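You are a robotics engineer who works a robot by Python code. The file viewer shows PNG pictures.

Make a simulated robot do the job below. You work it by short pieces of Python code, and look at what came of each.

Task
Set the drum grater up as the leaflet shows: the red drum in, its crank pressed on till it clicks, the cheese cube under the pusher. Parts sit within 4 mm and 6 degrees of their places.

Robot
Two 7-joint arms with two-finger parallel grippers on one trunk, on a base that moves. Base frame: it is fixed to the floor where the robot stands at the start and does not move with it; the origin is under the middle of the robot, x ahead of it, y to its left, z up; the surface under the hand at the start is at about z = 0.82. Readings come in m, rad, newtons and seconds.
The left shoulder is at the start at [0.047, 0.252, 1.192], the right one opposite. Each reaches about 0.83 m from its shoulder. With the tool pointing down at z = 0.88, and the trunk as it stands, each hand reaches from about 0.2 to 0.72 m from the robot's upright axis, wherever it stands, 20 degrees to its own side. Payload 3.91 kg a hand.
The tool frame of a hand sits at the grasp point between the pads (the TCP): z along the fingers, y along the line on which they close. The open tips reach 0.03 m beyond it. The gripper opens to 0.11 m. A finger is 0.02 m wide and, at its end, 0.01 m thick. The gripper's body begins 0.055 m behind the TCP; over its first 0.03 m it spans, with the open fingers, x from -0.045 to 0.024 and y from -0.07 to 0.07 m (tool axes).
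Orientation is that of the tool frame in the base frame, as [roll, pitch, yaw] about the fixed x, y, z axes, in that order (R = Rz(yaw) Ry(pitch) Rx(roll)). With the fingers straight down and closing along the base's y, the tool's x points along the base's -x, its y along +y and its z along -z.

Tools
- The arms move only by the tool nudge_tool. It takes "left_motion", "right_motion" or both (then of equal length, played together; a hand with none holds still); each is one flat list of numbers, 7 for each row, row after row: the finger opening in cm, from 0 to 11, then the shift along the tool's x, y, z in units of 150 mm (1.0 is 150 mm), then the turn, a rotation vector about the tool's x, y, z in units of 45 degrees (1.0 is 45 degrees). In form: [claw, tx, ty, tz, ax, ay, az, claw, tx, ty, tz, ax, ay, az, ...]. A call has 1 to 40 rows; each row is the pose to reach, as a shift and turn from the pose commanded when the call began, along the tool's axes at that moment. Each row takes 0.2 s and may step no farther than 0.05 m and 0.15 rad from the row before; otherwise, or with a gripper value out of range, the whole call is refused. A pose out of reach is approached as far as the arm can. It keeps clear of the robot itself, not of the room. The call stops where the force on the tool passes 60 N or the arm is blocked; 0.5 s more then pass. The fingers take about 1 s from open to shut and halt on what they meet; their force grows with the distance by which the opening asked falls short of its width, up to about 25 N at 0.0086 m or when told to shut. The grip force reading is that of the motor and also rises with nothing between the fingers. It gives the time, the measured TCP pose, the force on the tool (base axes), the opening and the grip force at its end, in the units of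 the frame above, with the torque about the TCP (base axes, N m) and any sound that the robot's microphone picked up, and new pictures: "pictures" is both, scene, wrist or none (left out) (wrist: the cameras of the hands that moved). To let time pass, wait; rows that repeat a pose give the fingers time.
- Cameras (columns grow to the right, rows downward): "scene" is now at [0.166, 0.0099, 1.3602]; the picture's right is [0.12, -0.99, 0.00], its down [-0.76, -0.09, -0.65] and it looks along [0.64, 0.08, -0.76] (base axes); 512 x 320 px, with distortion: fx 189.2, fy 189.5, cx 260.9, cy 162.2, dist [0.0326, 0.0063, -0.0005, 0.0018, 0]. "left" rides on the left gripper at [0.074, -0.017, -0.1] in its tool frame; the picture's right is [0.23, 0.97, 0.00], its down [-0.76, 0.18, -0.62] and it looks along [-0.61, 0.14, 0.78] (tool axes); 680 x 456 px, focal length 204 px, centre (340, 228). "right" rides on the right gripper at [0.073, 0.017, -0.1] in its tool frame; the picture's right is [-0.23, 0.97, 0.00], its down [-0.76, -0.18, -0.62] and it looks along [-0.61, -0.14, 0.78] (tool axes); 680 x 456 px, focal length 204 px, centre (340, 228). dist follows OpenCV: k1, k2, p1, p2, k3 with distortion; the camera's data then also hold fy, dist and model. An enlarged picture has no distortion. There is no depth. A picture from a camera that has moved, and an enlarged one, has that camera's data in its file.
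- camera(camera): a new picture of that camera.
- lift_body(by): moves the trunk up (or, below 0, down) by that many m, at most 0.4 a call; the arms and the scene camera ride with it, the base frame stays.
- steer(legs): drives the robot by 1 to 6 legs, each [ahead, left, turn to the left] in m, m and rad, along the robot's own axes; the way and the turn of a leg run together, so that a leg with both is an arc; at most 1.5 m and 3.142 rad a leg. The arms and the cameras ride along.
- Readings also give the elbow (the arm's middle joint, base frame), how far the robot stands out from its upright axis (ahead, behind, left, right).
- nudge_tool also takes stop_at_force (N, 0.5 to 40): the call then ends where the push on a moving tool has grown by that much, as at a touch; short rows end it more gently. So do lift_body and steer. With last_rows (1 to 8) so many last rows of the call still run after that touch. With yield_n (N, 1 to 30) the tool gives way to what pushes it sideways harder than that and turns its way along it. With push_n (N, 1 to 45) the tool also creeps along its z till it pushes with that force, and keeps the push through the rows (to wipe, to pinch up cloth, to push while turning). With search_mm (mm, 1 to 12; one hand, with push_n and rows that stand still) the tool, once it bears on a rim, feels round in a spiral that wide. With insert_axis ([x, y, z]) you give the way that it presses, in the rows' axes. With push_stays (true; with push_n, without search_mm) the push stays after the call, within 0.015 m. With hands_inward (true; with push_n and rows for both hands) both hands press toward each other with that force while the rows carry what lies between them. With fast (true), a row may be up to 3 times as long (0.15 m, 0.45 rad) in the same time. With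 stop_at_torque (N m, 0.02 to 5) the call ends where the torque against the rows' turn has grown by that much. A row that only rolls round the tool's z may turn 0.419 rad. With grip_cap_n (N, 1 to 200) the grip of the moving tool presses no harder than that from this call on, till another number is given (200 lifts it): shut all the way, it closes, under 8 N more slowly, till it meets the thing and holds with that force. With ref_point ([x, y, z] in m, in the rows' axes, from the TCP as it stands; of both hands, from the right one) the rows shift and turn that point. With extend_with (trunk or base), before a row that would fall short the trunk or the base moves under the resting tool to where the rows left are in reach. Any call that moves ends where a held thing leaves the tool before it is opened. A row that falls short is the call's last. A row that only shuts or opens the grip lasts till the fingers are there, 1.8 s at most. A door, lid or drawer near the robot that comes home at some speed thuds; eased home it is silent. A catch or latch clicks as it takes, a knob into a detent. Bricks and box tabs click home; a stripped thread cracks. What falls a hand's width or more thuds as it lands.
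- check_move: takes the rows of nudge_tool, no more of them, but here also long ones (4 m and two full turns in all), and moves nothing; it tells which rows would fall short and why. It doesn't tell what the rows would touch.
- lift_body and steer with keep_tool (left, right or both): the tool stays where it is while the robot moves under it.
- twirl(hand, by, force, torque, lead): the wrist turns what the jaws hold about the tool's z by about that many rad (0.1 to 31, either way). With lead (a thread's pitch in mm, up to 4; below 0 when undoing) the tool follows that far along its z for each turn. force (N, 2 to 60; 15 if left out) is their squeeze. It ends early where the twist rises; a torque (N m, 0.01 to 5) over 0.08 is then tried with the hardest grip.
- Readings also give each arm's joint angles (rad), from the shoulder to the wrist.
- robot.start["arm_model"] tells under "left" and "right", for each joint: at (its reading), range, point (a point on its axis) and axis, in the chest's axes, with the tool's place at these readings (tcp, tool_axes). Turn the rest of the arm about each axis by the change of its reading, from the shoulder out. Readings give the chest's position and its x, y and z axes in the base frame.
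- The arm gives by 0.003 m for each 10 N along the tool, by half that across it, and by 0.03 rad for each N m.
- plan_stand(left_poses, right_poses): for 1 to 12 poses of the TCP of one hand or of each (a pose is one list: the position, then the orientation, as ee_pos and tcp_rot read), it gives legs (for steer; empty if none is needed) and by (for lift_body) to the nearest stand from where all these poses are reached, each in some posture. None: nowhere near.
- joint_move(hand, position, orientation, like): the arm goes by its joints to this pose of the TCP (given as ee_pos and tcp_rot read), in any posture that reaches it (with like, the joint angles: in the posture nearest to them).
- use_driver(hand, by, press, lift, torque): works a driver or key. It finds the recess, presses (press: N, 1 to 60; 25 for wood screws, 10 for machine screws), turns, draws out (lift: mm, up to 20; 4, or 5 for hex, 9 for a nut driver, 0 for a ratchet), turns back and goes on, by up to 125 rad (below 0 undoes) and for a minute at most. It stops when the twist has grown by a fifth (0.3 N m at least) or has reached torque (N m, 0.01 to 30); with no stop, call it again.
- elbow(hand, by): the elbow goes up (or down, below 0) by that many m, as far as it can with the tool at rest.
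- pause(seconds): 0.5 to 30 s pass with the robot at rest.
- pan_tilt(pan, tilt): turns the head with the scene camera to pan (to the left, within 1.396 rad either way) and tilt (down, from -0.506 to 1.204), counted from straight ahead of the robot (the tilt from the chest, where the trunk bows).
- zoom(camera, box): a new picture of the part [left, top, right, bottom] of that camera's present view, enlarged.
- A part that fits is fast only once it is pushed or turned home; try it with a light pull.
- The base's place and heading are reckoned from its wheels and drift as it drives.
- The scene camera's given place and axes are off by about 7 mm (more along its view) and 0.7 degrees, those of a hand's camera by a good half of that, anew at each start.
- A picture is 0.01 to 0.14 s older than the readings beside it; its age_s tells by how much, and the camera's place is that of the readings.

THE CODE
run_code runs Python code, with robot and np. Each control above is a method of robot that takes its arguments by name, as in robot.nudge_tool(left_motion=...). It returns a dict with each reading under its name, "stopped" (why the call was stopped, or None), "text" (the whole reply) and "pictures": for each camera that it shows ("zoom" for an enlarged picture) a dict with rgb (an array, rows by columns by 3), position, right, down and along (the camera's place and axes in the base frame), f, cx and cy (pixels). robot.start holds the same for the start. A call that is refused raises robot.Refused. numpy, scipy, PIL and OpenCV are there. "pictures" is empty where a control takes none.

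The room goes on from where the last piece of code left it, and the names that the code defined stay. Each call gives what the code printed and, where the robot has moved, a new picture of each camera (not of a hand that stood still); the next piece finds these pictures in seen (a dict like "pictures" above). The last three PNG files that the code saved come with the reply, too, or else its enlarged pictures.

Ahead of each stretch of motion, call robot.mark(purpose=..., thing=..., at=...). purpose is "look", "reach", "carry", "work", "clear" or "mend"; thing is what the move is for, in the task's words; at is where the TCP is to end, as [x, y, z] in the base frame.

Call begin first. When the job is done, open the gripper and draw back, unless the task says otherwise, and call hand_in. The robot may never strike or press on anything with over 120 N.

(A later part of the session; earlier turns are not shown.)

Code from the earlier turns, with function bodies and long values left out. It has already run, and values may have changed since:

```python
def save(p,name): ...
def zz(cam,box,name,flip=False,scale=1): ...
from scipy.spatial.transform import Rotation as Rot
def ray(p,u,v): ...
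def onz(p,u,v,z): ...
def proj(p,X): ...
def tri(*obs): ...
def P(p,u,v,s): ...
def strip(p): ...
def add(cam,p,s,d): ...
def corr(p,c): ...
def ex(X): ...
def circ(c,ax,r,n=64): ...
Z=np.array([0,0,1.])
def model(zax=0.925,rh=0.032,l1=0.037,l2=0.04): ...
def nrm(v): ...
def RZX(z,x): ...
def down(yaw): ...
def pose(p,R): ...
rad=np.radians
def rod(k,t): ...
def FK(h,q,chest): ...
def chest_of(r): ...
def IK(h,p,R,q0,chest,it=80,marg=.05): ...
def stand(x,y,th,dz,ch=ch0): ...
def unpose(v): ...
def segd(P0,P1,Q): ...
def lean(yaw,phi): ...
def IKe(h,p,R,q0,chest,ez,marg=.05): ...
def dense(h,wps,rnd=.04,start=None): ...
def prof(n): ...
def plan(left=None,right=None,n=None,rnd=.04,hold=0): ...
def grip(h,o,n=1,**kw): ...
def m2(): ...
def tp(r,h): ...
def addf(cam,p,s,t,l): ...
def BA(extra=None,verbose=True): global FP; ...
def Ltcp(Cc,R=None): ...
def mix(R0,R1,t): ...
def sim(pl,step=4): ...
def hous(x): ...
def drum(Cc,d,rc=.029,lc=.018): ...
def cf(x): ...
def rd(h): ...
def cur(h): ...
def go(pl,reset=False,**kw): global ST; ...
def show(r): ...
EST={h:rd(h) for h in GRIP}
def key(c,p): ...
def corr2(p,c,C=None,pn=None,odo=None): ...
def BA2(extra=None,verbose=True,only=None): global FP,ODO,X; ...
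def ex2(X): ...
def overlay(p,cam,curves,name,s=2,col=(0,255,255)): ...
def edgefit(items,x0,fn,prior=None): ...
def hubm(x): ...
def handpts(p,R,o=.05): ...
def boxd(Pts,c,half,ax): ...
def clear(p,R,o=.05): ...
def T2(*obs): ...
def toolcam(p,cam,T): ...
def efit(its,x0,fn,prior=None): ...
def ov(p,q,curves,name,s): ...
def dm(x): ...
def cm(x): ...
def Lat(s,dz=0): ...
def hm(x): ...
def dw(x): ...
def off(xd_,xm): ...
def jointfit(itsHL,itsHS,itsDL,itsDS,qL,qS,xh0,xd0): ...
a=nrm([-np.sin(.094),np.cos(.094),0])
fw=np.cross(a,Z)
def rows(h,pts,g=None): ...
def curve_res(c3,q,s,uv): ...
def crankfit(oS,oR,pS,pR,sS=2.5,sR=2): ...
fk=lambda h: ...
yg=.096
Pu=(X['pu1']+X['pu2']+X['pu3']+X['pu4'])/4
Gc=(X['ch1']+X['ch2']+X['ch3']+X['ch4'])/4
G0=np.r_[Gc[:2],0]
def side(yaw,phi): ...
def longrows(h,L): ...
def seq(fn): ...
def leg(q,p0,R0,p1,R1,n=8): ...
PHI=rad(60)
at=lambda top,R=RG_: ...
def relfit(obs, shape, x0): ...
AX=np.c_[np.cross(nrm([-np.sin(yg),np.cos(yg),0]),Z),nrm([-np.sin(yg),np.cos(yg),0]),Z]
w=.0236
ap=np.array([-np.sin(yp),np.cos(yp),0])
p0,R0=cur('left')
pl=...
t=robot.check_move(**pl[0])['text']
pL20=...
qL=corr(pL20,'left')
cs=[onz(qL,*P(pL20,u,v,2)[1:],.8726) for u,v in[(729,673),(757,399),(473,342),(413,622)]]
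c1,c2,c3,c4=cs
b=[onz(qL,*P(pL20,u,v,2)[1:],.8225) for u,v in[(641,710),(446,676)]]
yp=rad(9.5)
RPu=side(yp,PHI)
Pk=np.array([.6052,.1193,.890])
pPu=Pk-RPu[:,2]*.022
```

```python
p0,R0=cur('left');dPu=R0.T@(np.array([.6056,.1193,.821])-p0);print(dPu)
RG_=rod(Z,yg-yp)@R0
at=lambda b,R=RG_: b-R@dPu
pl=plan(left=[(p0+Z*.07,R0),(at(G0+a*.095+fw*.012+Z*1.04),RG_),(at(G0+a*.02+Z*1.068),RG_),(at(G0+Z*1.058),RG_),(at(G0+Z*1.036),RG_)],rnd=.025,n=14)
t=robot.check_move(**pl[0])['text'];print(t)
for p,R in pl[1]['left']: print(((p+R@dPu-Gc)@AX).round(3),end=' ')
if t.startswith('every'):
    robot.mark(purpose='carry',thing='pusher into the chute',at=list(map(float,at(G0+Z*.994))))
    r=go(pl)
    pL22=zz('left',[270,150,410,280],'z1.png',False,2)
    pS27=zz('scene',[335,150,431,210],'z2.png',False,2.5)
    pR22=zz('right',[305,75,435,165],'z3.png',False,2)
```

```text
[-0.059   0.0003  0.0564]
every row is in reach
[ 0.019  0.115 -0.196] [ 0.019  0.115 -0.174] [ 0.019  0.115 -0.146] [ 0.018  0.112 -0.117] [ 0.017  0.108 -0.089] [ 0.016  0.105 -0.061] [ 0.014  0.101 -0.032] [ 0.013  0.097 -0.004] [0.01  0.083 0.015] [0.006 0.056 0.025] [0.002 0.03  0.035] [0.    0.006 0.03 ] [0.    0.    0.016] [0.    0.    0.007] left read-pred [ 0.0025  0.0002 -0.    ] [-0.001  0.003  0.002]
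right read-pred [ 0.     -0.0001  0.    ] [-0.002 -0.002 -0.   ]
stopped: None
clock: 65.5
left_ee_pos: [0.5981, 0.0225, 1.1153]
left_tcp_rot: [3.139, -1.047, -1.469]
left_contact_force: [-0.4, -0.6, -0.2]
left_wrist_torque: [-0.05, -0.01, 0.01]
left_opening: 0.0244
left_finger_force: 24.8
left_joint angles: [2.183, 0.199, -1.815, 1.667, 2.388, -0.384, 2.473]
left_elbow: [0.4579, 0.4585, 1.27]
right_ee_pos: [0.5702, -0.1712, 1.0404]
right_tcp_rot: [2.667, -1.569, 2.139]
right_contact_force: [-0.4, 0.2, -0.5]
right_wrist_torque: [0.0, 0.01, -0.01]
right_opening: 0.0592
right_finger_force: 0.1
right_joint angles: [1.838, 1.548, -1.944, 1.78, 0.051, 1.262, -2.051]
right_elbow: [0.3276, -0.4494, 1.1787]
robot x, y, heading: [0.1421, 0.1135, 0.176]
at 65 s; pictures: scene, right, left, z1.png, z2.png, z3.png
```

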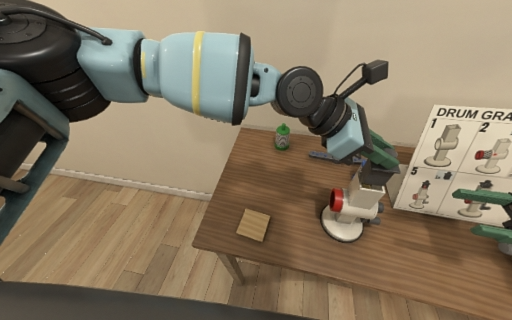

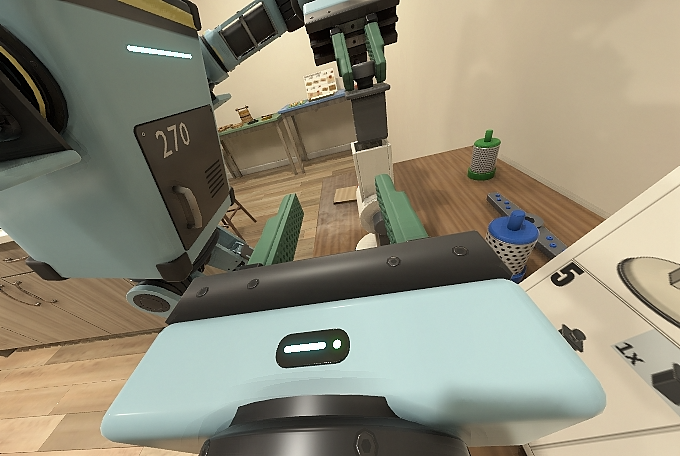

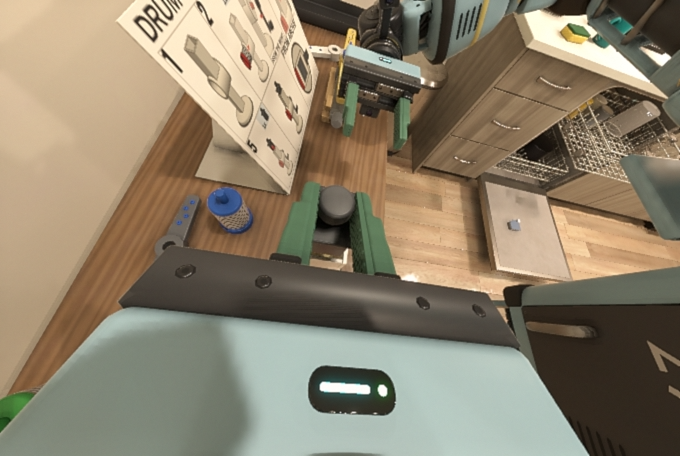

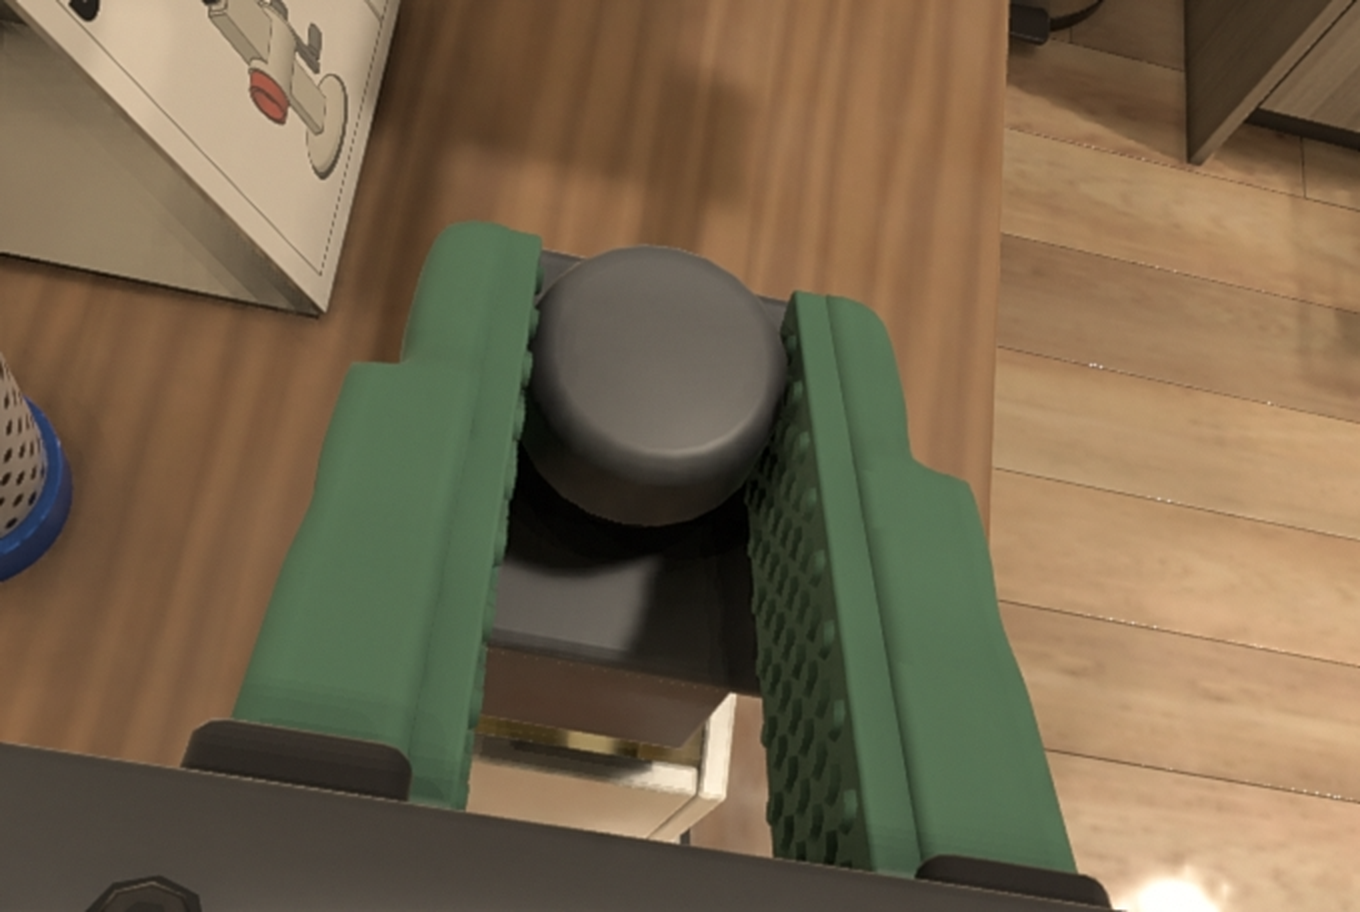

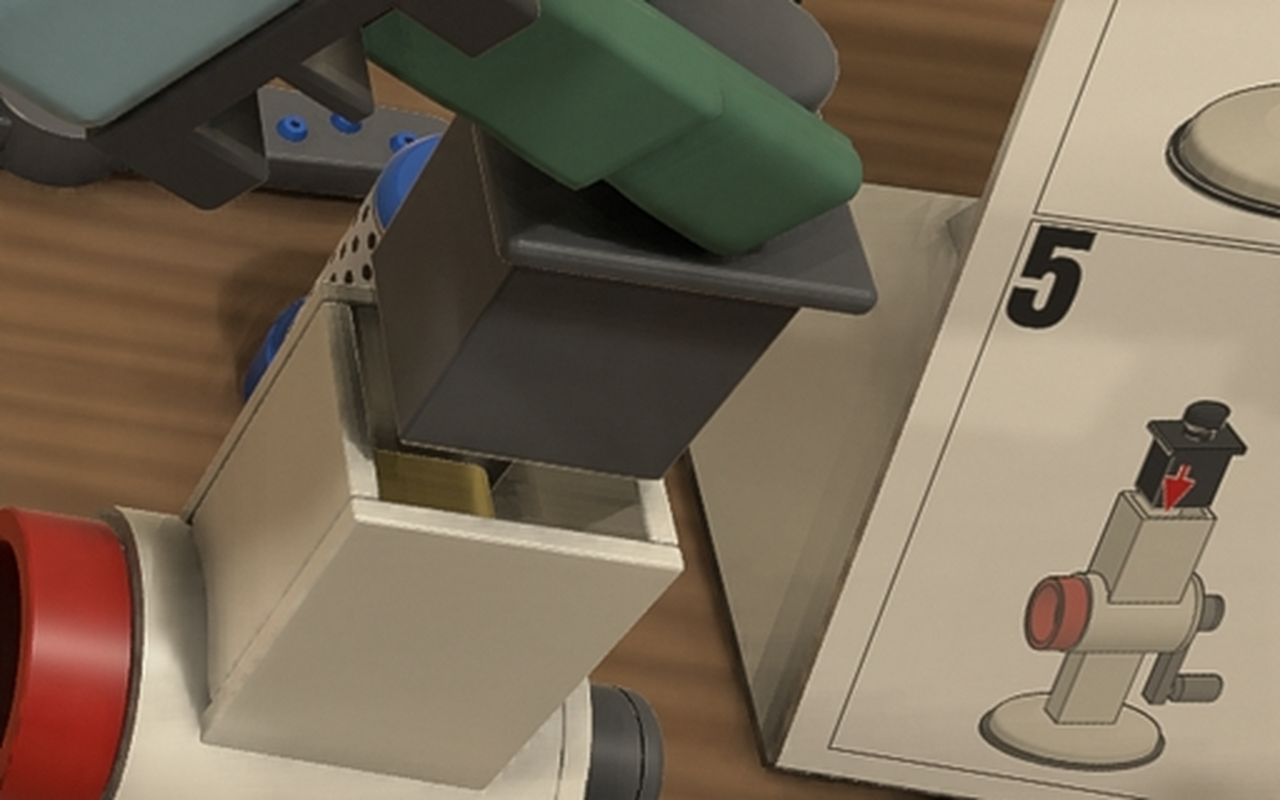

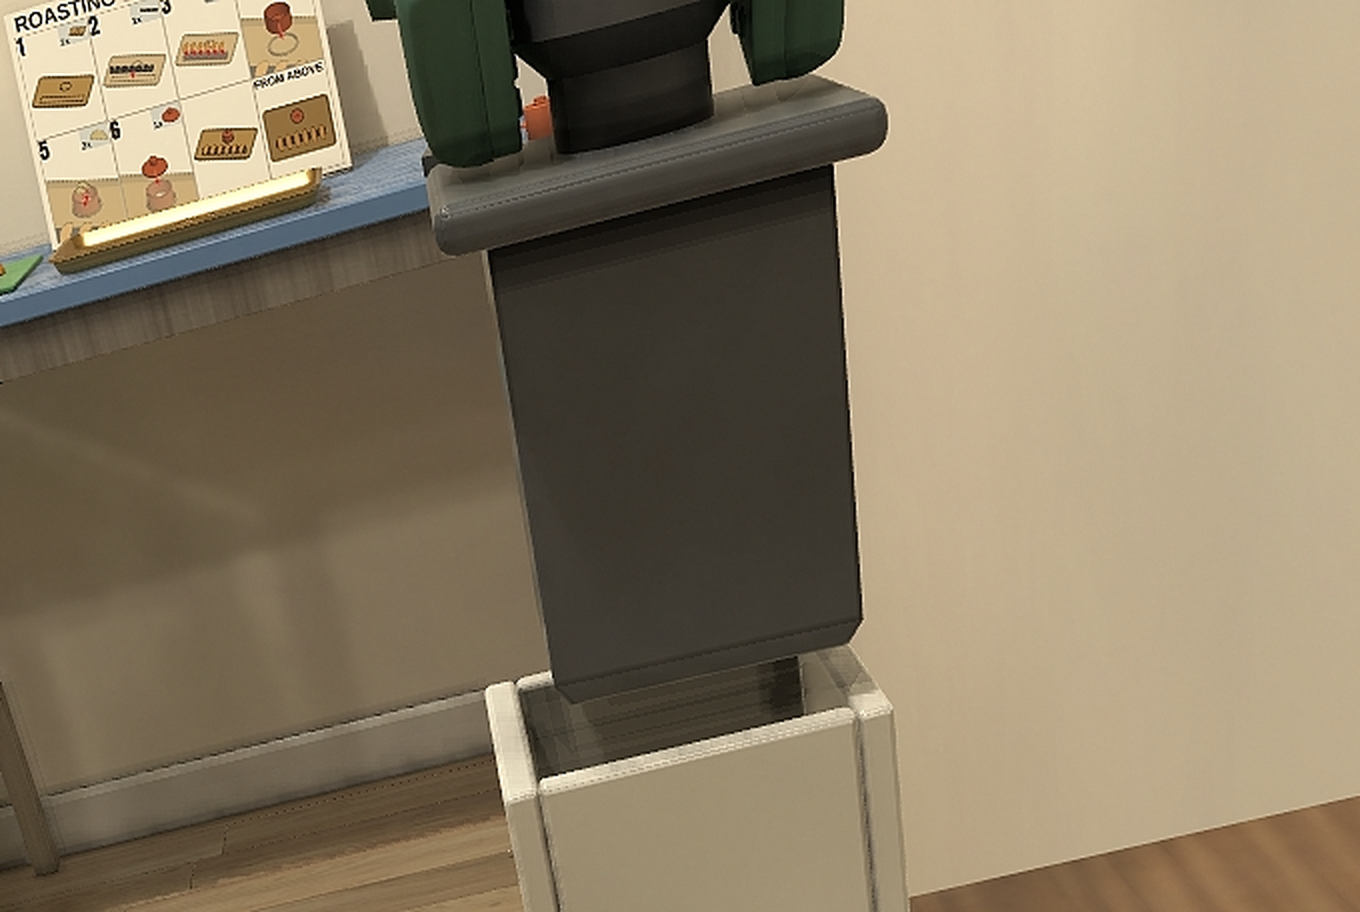

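```python
qS=corr2(pS27,'scene');qL=corr(pL22,'left');qR=corr(pR22,'right');h=.0187
obs=[(qS,2.5,'chute',[-w,w,0],(356,518)),(qS,2.5,'chute',[-w,-w,0],(684,567)),(qS,2.5,'chute',[w,w,0],(319,283)),(qL,2,'chute',[-w,w,0],(725,799)),(qR,2,'chute',[-w,-w,0],(503,800)),(qR,2,'chute',[w,-w,0],(893,707)),(qR,2,'chute',[-w,w,0],(484,689)),
(qS,2.5,'obj',[-h,h,0],(400,441)),(qS,2.5,'obj',[-h,-h,0],(662,479)),(qS,2.5,'obj',[h,h,0],(372,265)),(qL,2,'obj',[-h,h,0],(681,748)),(qR,2,'obj',[-h,-h,0],(553,684)),(qR,2,'obj',[h,-h,0],(863,619))]
xo=relfit(obs,None,[0,0,9,0])
# upright? edges in the right camera
for u0,v0,u1,v1,sx in[(553,684,490,252,-1),(863,619,833,165,1)]:
    b=Gc+AX@(xo[:3]*.001+[sx*h,-h,0]);pr=(proj(qR,np.array([b,b+Z*.042]))+.5)*2-.5;print(np.degrees(np.arctan2(u1-u0,v0-v1)),np.degrees(np.arctan2(pr[1,0]-pr[0,0],pr[0,1]-pr[1,1])))
for u0,v0,u1,v1,sy in[(400,441,512,266,1),(662,479,800,308,-1)]:
    b=Gc+AX@(xo[:3]*.001+[-h,sy*h,0]);pr=(proj(qS,np.array([b,b+Z*.035]))+.5)*2.5-.5;print(np.degrees(np.arctan2(u1-u0,v0-v1)),np.degrees(np.arctan2(pr[1,0]-pr[0,0],pr[0,1]-pr[1,1])))
```

```text
offset mm (fw,a,z) [3.5 0.8 9.7] yaw deg -0.4 [-0.1 -0.5 -0.8 -0.8 -2.2  0.9 -1.5 -0.2 -0.1]
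[ 0.2  0.1 -1.1  1.1  1.2 -0.4 -1.   0.2  0.1 -0.1 -0.7  0.7  0.5 -1.3  0.4  0.6 -0.7  1.9  0.1 -3.7  0.7  0.1 -0.   2.6  0.3 -2.1 -0.  -0.4 -0.5
 -0.5 -1.5  0.6 -1.  -0.1 -0.1 -0.3]
-8.297144969836873 -9.563732647007518
-3.7805685343010906 -4.414072068798643
32.61924307119283 35.00093240310515
38.90413845540419 40.57647096994376
at 65 s; pictures: none, as the robot has not moved
```

```python
p0,R0=cur('left');b0=p0+R0@dPu;dR=Rot.from_rotvec(AX[:,1]*-.011).as_matrix();print('top moves',(dR@Z-Z)@AX)
R2=dR@R0;c=AX@[-.0029,-.0007,0];o=[]
for f_,s in[(.7,.001),(1,.003),(1,.007),(1,.012),(1,.017),(1,.022),(1,.027),(1,.032),(1,.036),(1,.039),(1,.041),(1,.043),(1,.045)]:
    Rm=mix(R0,R2,f_);p=b0+c*f_-Z*s-Rm@dPu;o+=[0.]+list(R0.T@(p-p0)/.15)+list(Rot.from_matrix(R0.T@Rm).as_rotvec()/(np.pi/4))
z0=rd('left')[0][2]
r=go({'left_motion':[float(x) for x in o]},stop_at_force=2.5,pictures='both');print('sank',z0-rd('left')[0][2])
pS28=zz('scene',[325,155,431,235],'z2.png',False,2)
pR23=zz('right',[305,85,435,175],'z3.png',False,1.5)
```

```text
top moves [-0.011  -0.     -0.0001]
left read-pred [-0.0002  0.0009  0.0029] [-0.008  0.003  0.002]
right read-pred [-0.0001 -0.0001 -0.0002] [ 0.001  0.001 -0.001]
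stopped: stopped in row 13 (left hand): the force on the tool changed by as much as was asked; the commanded pose now lies on the row's line, as far along as the tool got
clock: 68.6
left_ee_pos: [0.5925, 0.0222, 1.0732]
left_tcp_rot: [-3.125, -1.054, -1.485]
left_contact_force: [1.1, -0.7, -0.5]
left_wrist_torque: [0.01, 0.01, 0.01]
left_opening: 0.0244
left_finger_force: 24.6
left_joint angles: [2.117, 0.194, -1.861, 1.691, 2.334, -0.307, 2.45]
left_elbow: [0.4608, 0.4613, 1.2467]
right_ee_pos: [0.5701, -0.1712, 1.0402]
right_tcp_rot: [-0.883, -1.57, -0.595]
right_contact_force: [0.1, 0.6, 0.6]
right_wrist_torque: [0.0, 0.0, -0.02]
right_opening: 0.0592
right_finger_force: 0.1
right_joint angles: [1.836, 1.548, -1.944, 1.78, 0.051, 1.262, -2.051]
right_elbow: [0.3276, -0.4494, 1.1787]
robot x, y, heading: [0.1421, 0.1134, 0.176]
stopped in row 13 (left hand): the force on the tool changed by as much as was asked; the commanded pose now lies on the row's line, as far along as the tool got
sank 0.042100000000000026
at 69 s; pictures: scene, right, left, z2.png, z3.png
```

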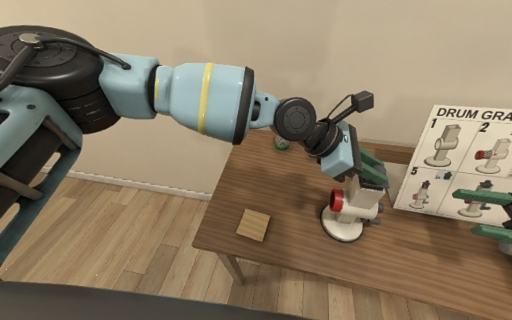

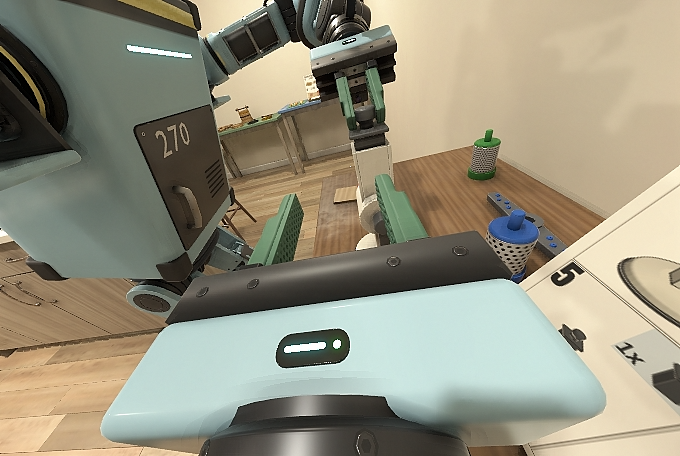

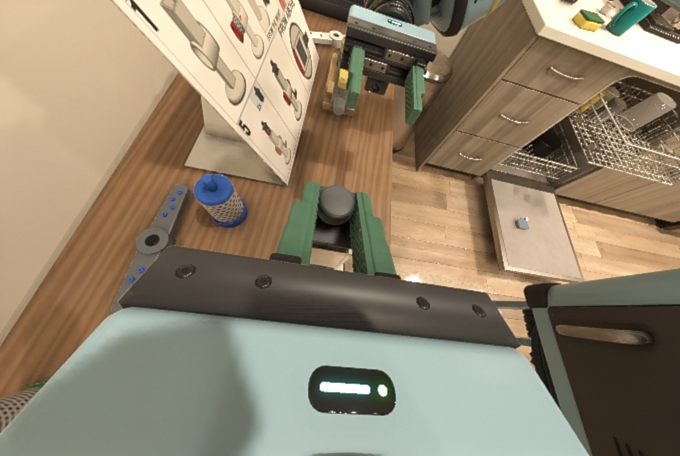

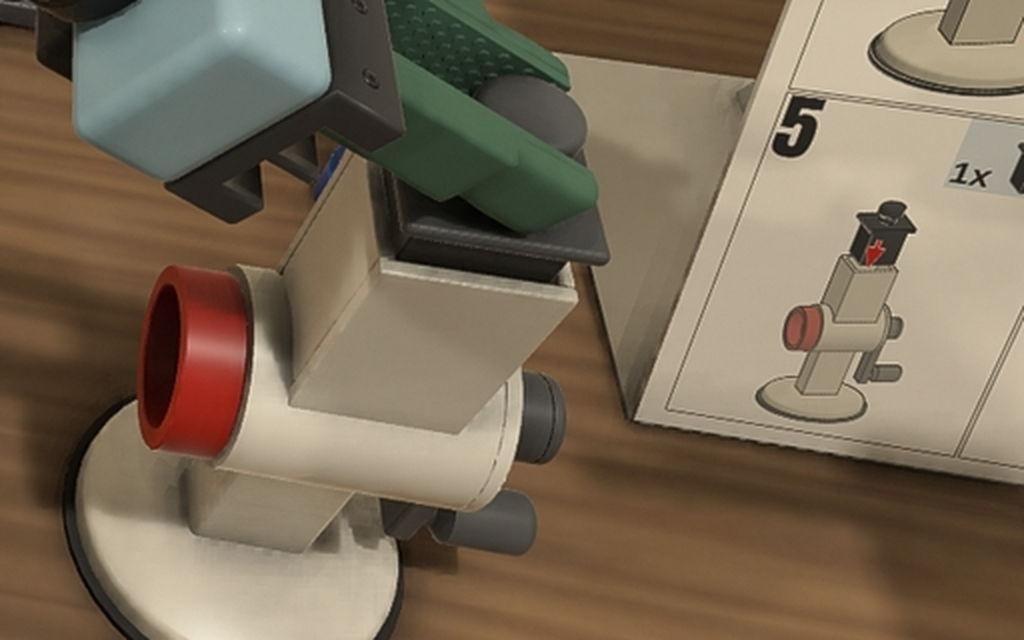

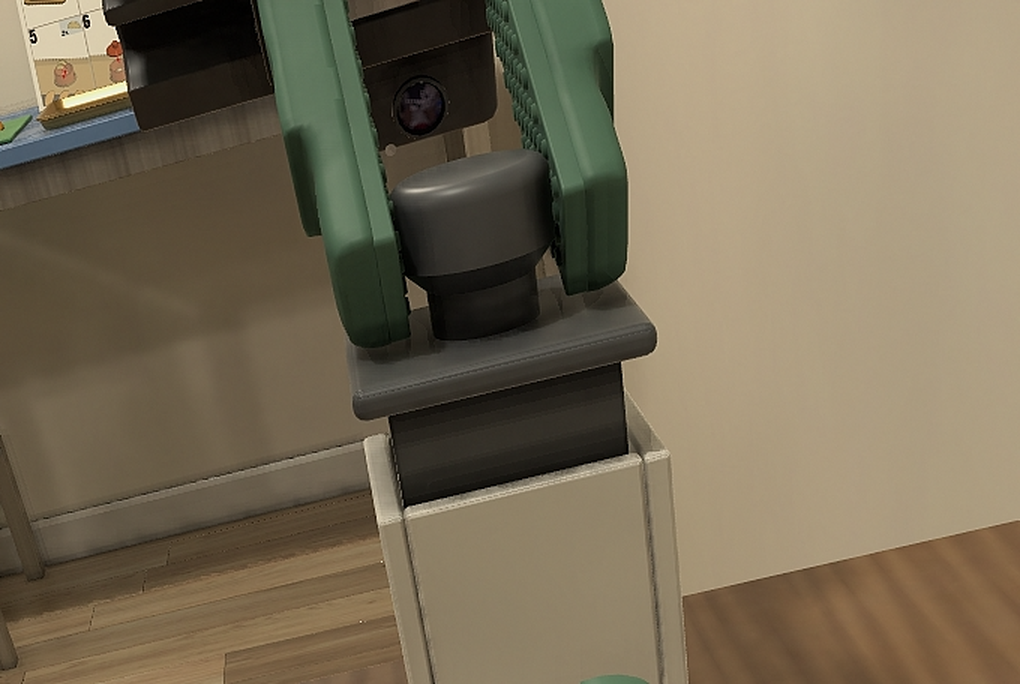

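```python
p0,R0=cur('left');tgt=p0+a*.15+Z*.05-fw*.04
robot.mark(purpose='clear',thing='pusher',at=list(map(float,tgt)))
r=grip('left',5.0)
pl=plan(left=[(p0-R0[:,2]*.04+Z*.004,R0,5.5),(tgt,R0,8)],rnd=.03)
t=robot.check_move(**pl[0])['text'];print(t)
if t.startswith('every'): r=go(pl,pictures='both')
pS29=zz('scene',[300,150,420,250],'z1.png',False,2.5)
pR24=zz('right',[310,90,440,240],'z2.png',False,1.5)
pL23=zz('left',[220,30,400,190],'z3.png',False,1.5)
```

```text
left read-pred [ 0.0018 -0.0015  0.0016] [ 0.    -0.     0.001]
right read-pred [0.     0.0001 0.0001] [ 0.    -0.    -0.002]
stopped: None
clock: 69.2
left_ee_pos: [0.5943, 0.0207, 1.0748]
left_tcp_rot: [-3.124, -1.054, -1.485]
left_contact_force: [-0.2, 0.4, -0.2]
left_mean force: [0.09, -0.04, 0.56]
left_wrist_torque: [-0.02, -0.01, 0.0]
left_opening: 0.0502
left_finger_force: 0.0
left_joint angles: [2.114, 0.194, -1.859, 1.688, 2.334, -0.311, 2.447]
left_elbow: [0.4611, 0.4618, 1.2454]
right_ee_pos: [0.5702, -0.1711, 1.0404]
right_tcp_rot: [2.426, -1.571, 2.378]
right_contact_force: [-0.2, -0.4, -0.4]
right_mean force: [-0.2, 0.12, -0.18]
right_wrist_torque: [-0.01, 0.0, 0.0]
right_opening: 0.0592
right_finger_force: 0.2
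right_joint angles: [1.836, 1.548, -1.944, 1.78, 0.051, 1.262, -2.051]
right_elbow: [0.3276, -0.4494, 1.1787]
robot x, y, heading: [0.1421, 0.1135, 0.176]
every row is in reach
left read-pred [ 0.0011 -0.0001  0.0016] [ 0.007 -0.002 -0.002]
right read-pred [-0.0001  0.      0.0001] [ 0.     0.    -0.001]
stopped: None
clock: 71.2
left_ee_pos: [0.5397, 0.1677, 1.1248]
left_tcp_rot: [-3.119, -1.047, -1.492]
left_contact_force: [-0.9, 0.9, 0.0]
left_wrist_torque: [0.0, 0.0, 0.03]
left_opening: 0.0799
left_finger_force: 0.0
left_joint angles: [2.22, 0.682, -1.817, 2.061, 2.361, -0.464, 2.402]
left_elbow: [0.369, 0.6012, 1.2642]
right_ee_pos: [0.5701, -0.1711, 1.0404]
right_tcp_rot: [-0.738, -1.57, -0.741]
right_contact_force: [0.3, 0.1, 0.5]
right_wrist_torque: [0.01, 0.0, -0.01]
right_opening: 0.0592
right_finger_force: 0.0
right_joint angles: [1.84, 1.552, -1.941, 1.784, 0.049, 1.262, -2.046]
right_elbow: [0.326, -0.4503, 1.1772]
robot x, y, heading: [0.1421, 0.1135, 0.176]
at 71 s; pictures: scene, right, left, z1.png, z2.png, z3.png
```

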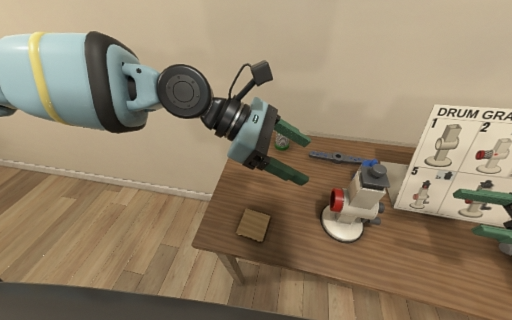

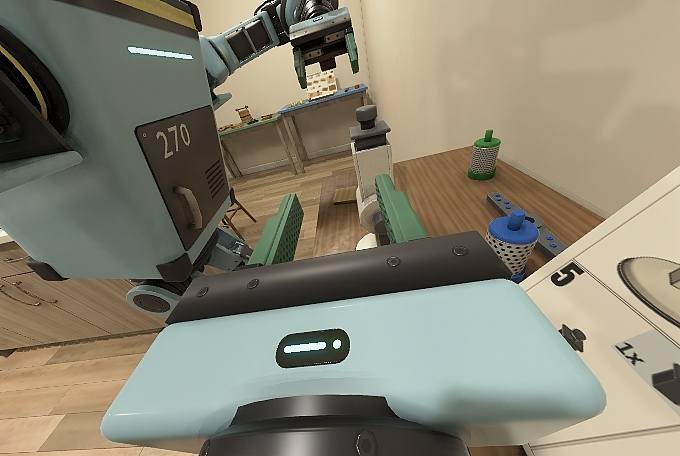

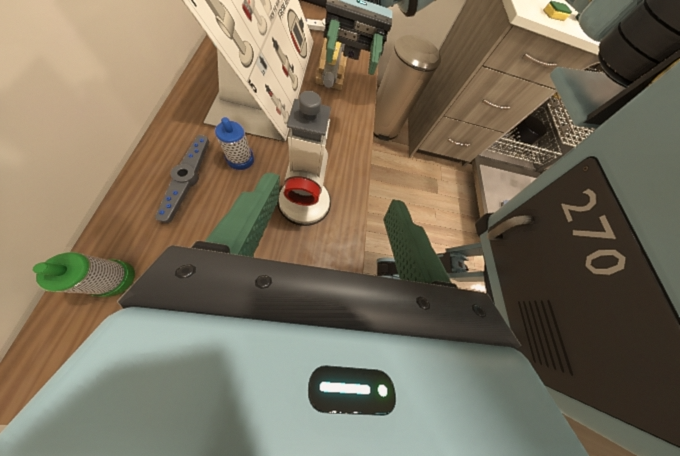

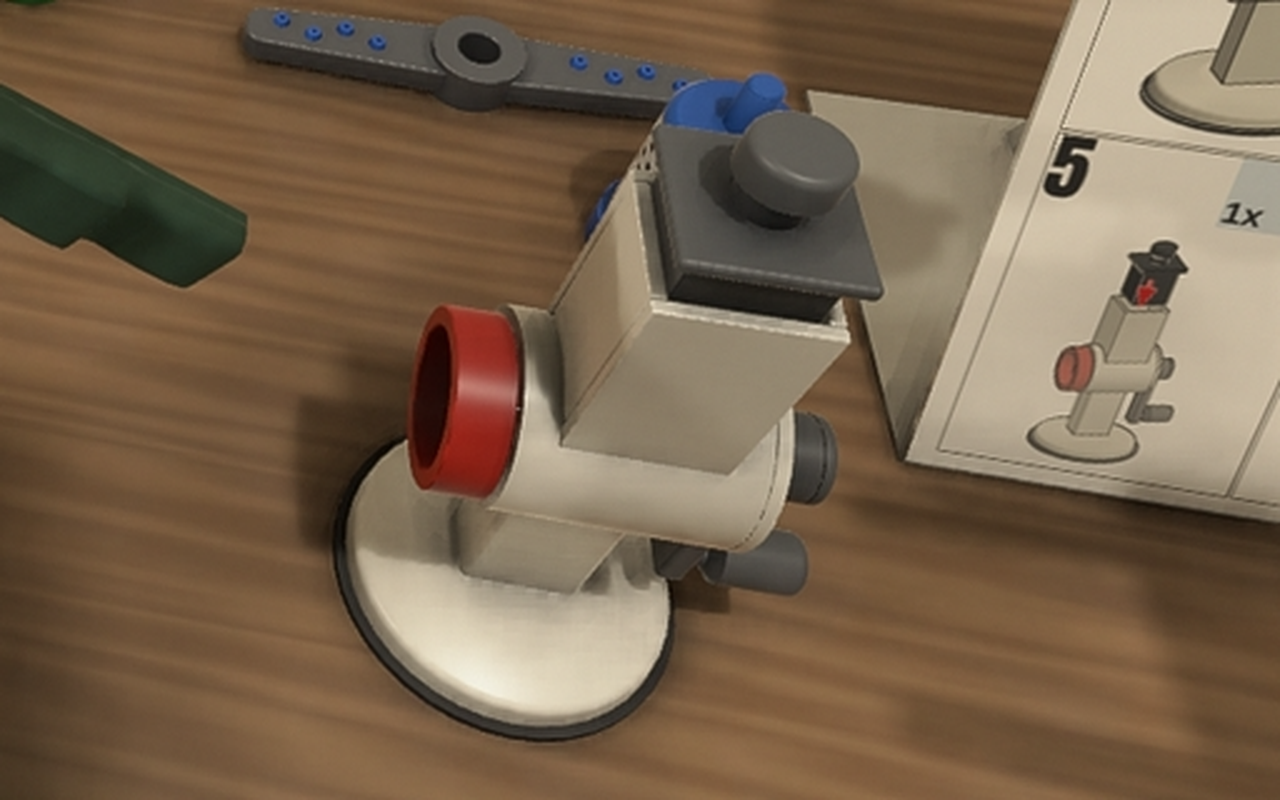

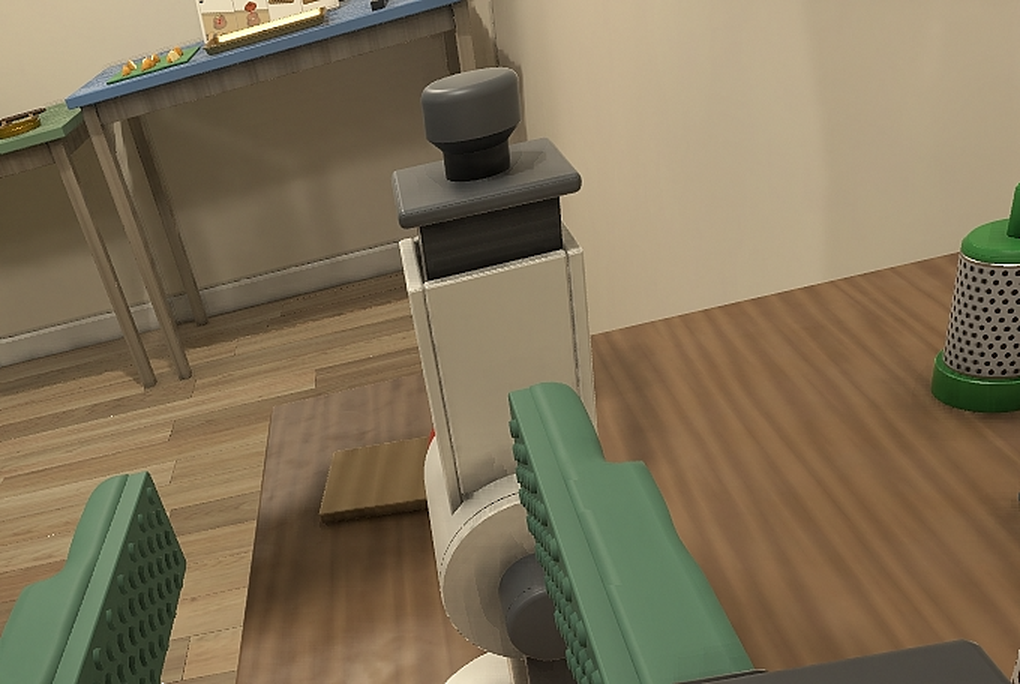

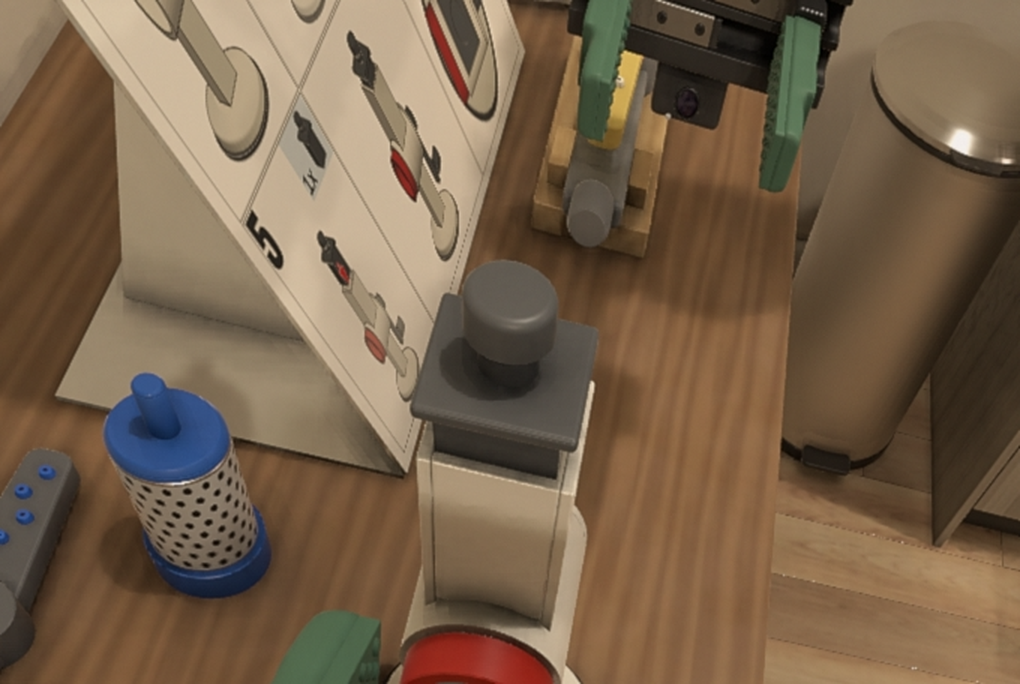

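```python
qS=corr2(pS29,'scene');Ee=np.array([.6005,-.0368,.9346]);aa=AX[:,1];f_=AX[:,0]
cv=[circ(Ee-aa*.0205,aa,.0125)]
for ang in(0,): cv.append(circ(Ee-aa*.038+.069*(-Z*np.cos(ang)+f_*np.sin(ang)),aa,.0098))
cv+=[circ(Ee+aa*(.0745+.018),aa,.029)]
cv+=[np.array([np.r_[Gc[:2],1.0465]+.0237*(i*aa+j*f_) for i,j in[(1,1),(1,-1),(-1,-1),(-1,1),(1,1)]])]
ov(pS29,qS,cv,'z1.png',2.5)
print('6 deg of crank =',np.diff((proj(qS,np.array([Ee-aa*.038+.069*(-Z*np.cos(t)+f_*np.sin(t)) for t in(0,rad(6))]))+.5)*2.5,axis=0),'px')
print('knob top',T2(('scene',pS29,797,146,2.5),('left',pL23,510,289,1.5),('right',pR24,469,83,1.5)),'chute centre',Gc)
```

```text
6 deg of crank = [[ -3.158 -20.268]] px
knob top (array([0.5981, 0.0044, 1.0712]), [0.0013, 0.0016, 0.0011]) chute centre [0.5973 0.0031 1.029 ]
at 71 s; pictures: z1.png
```

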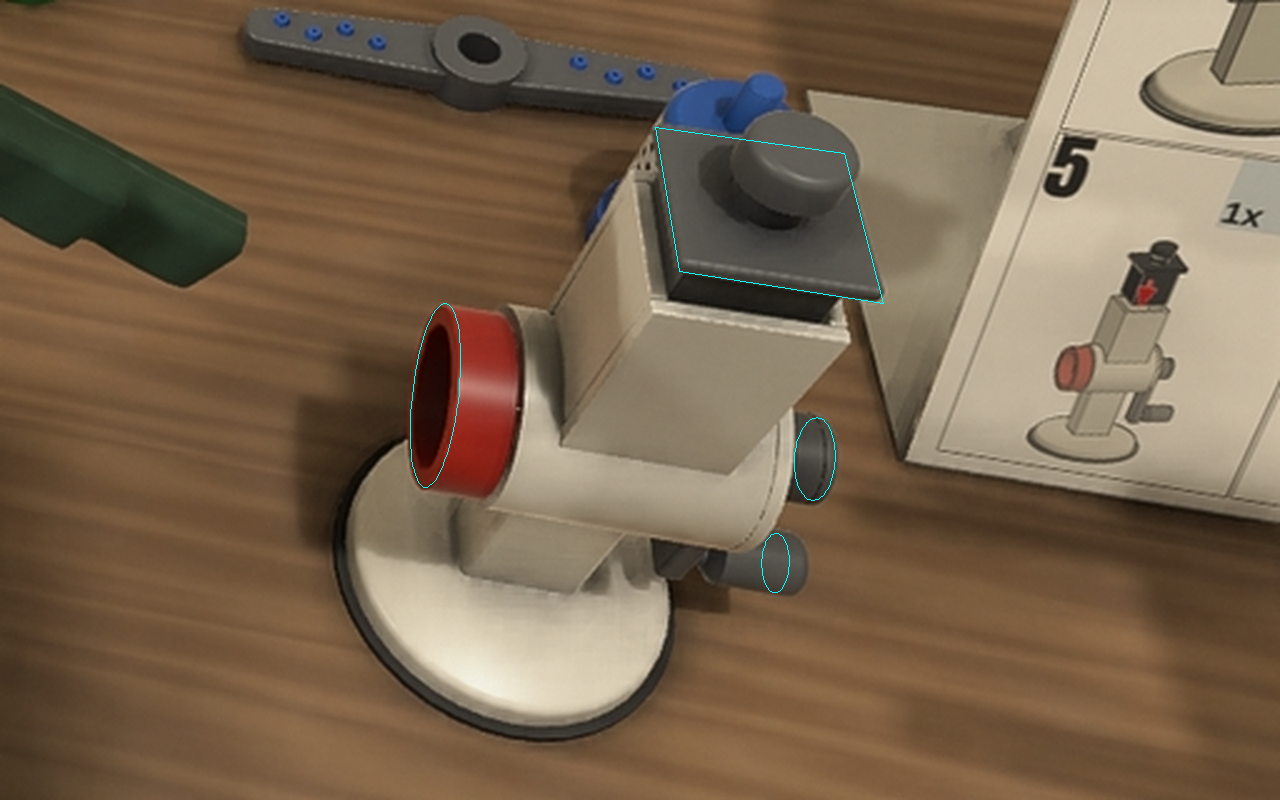

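Request:
hand_in()

```text
Handed in.
```

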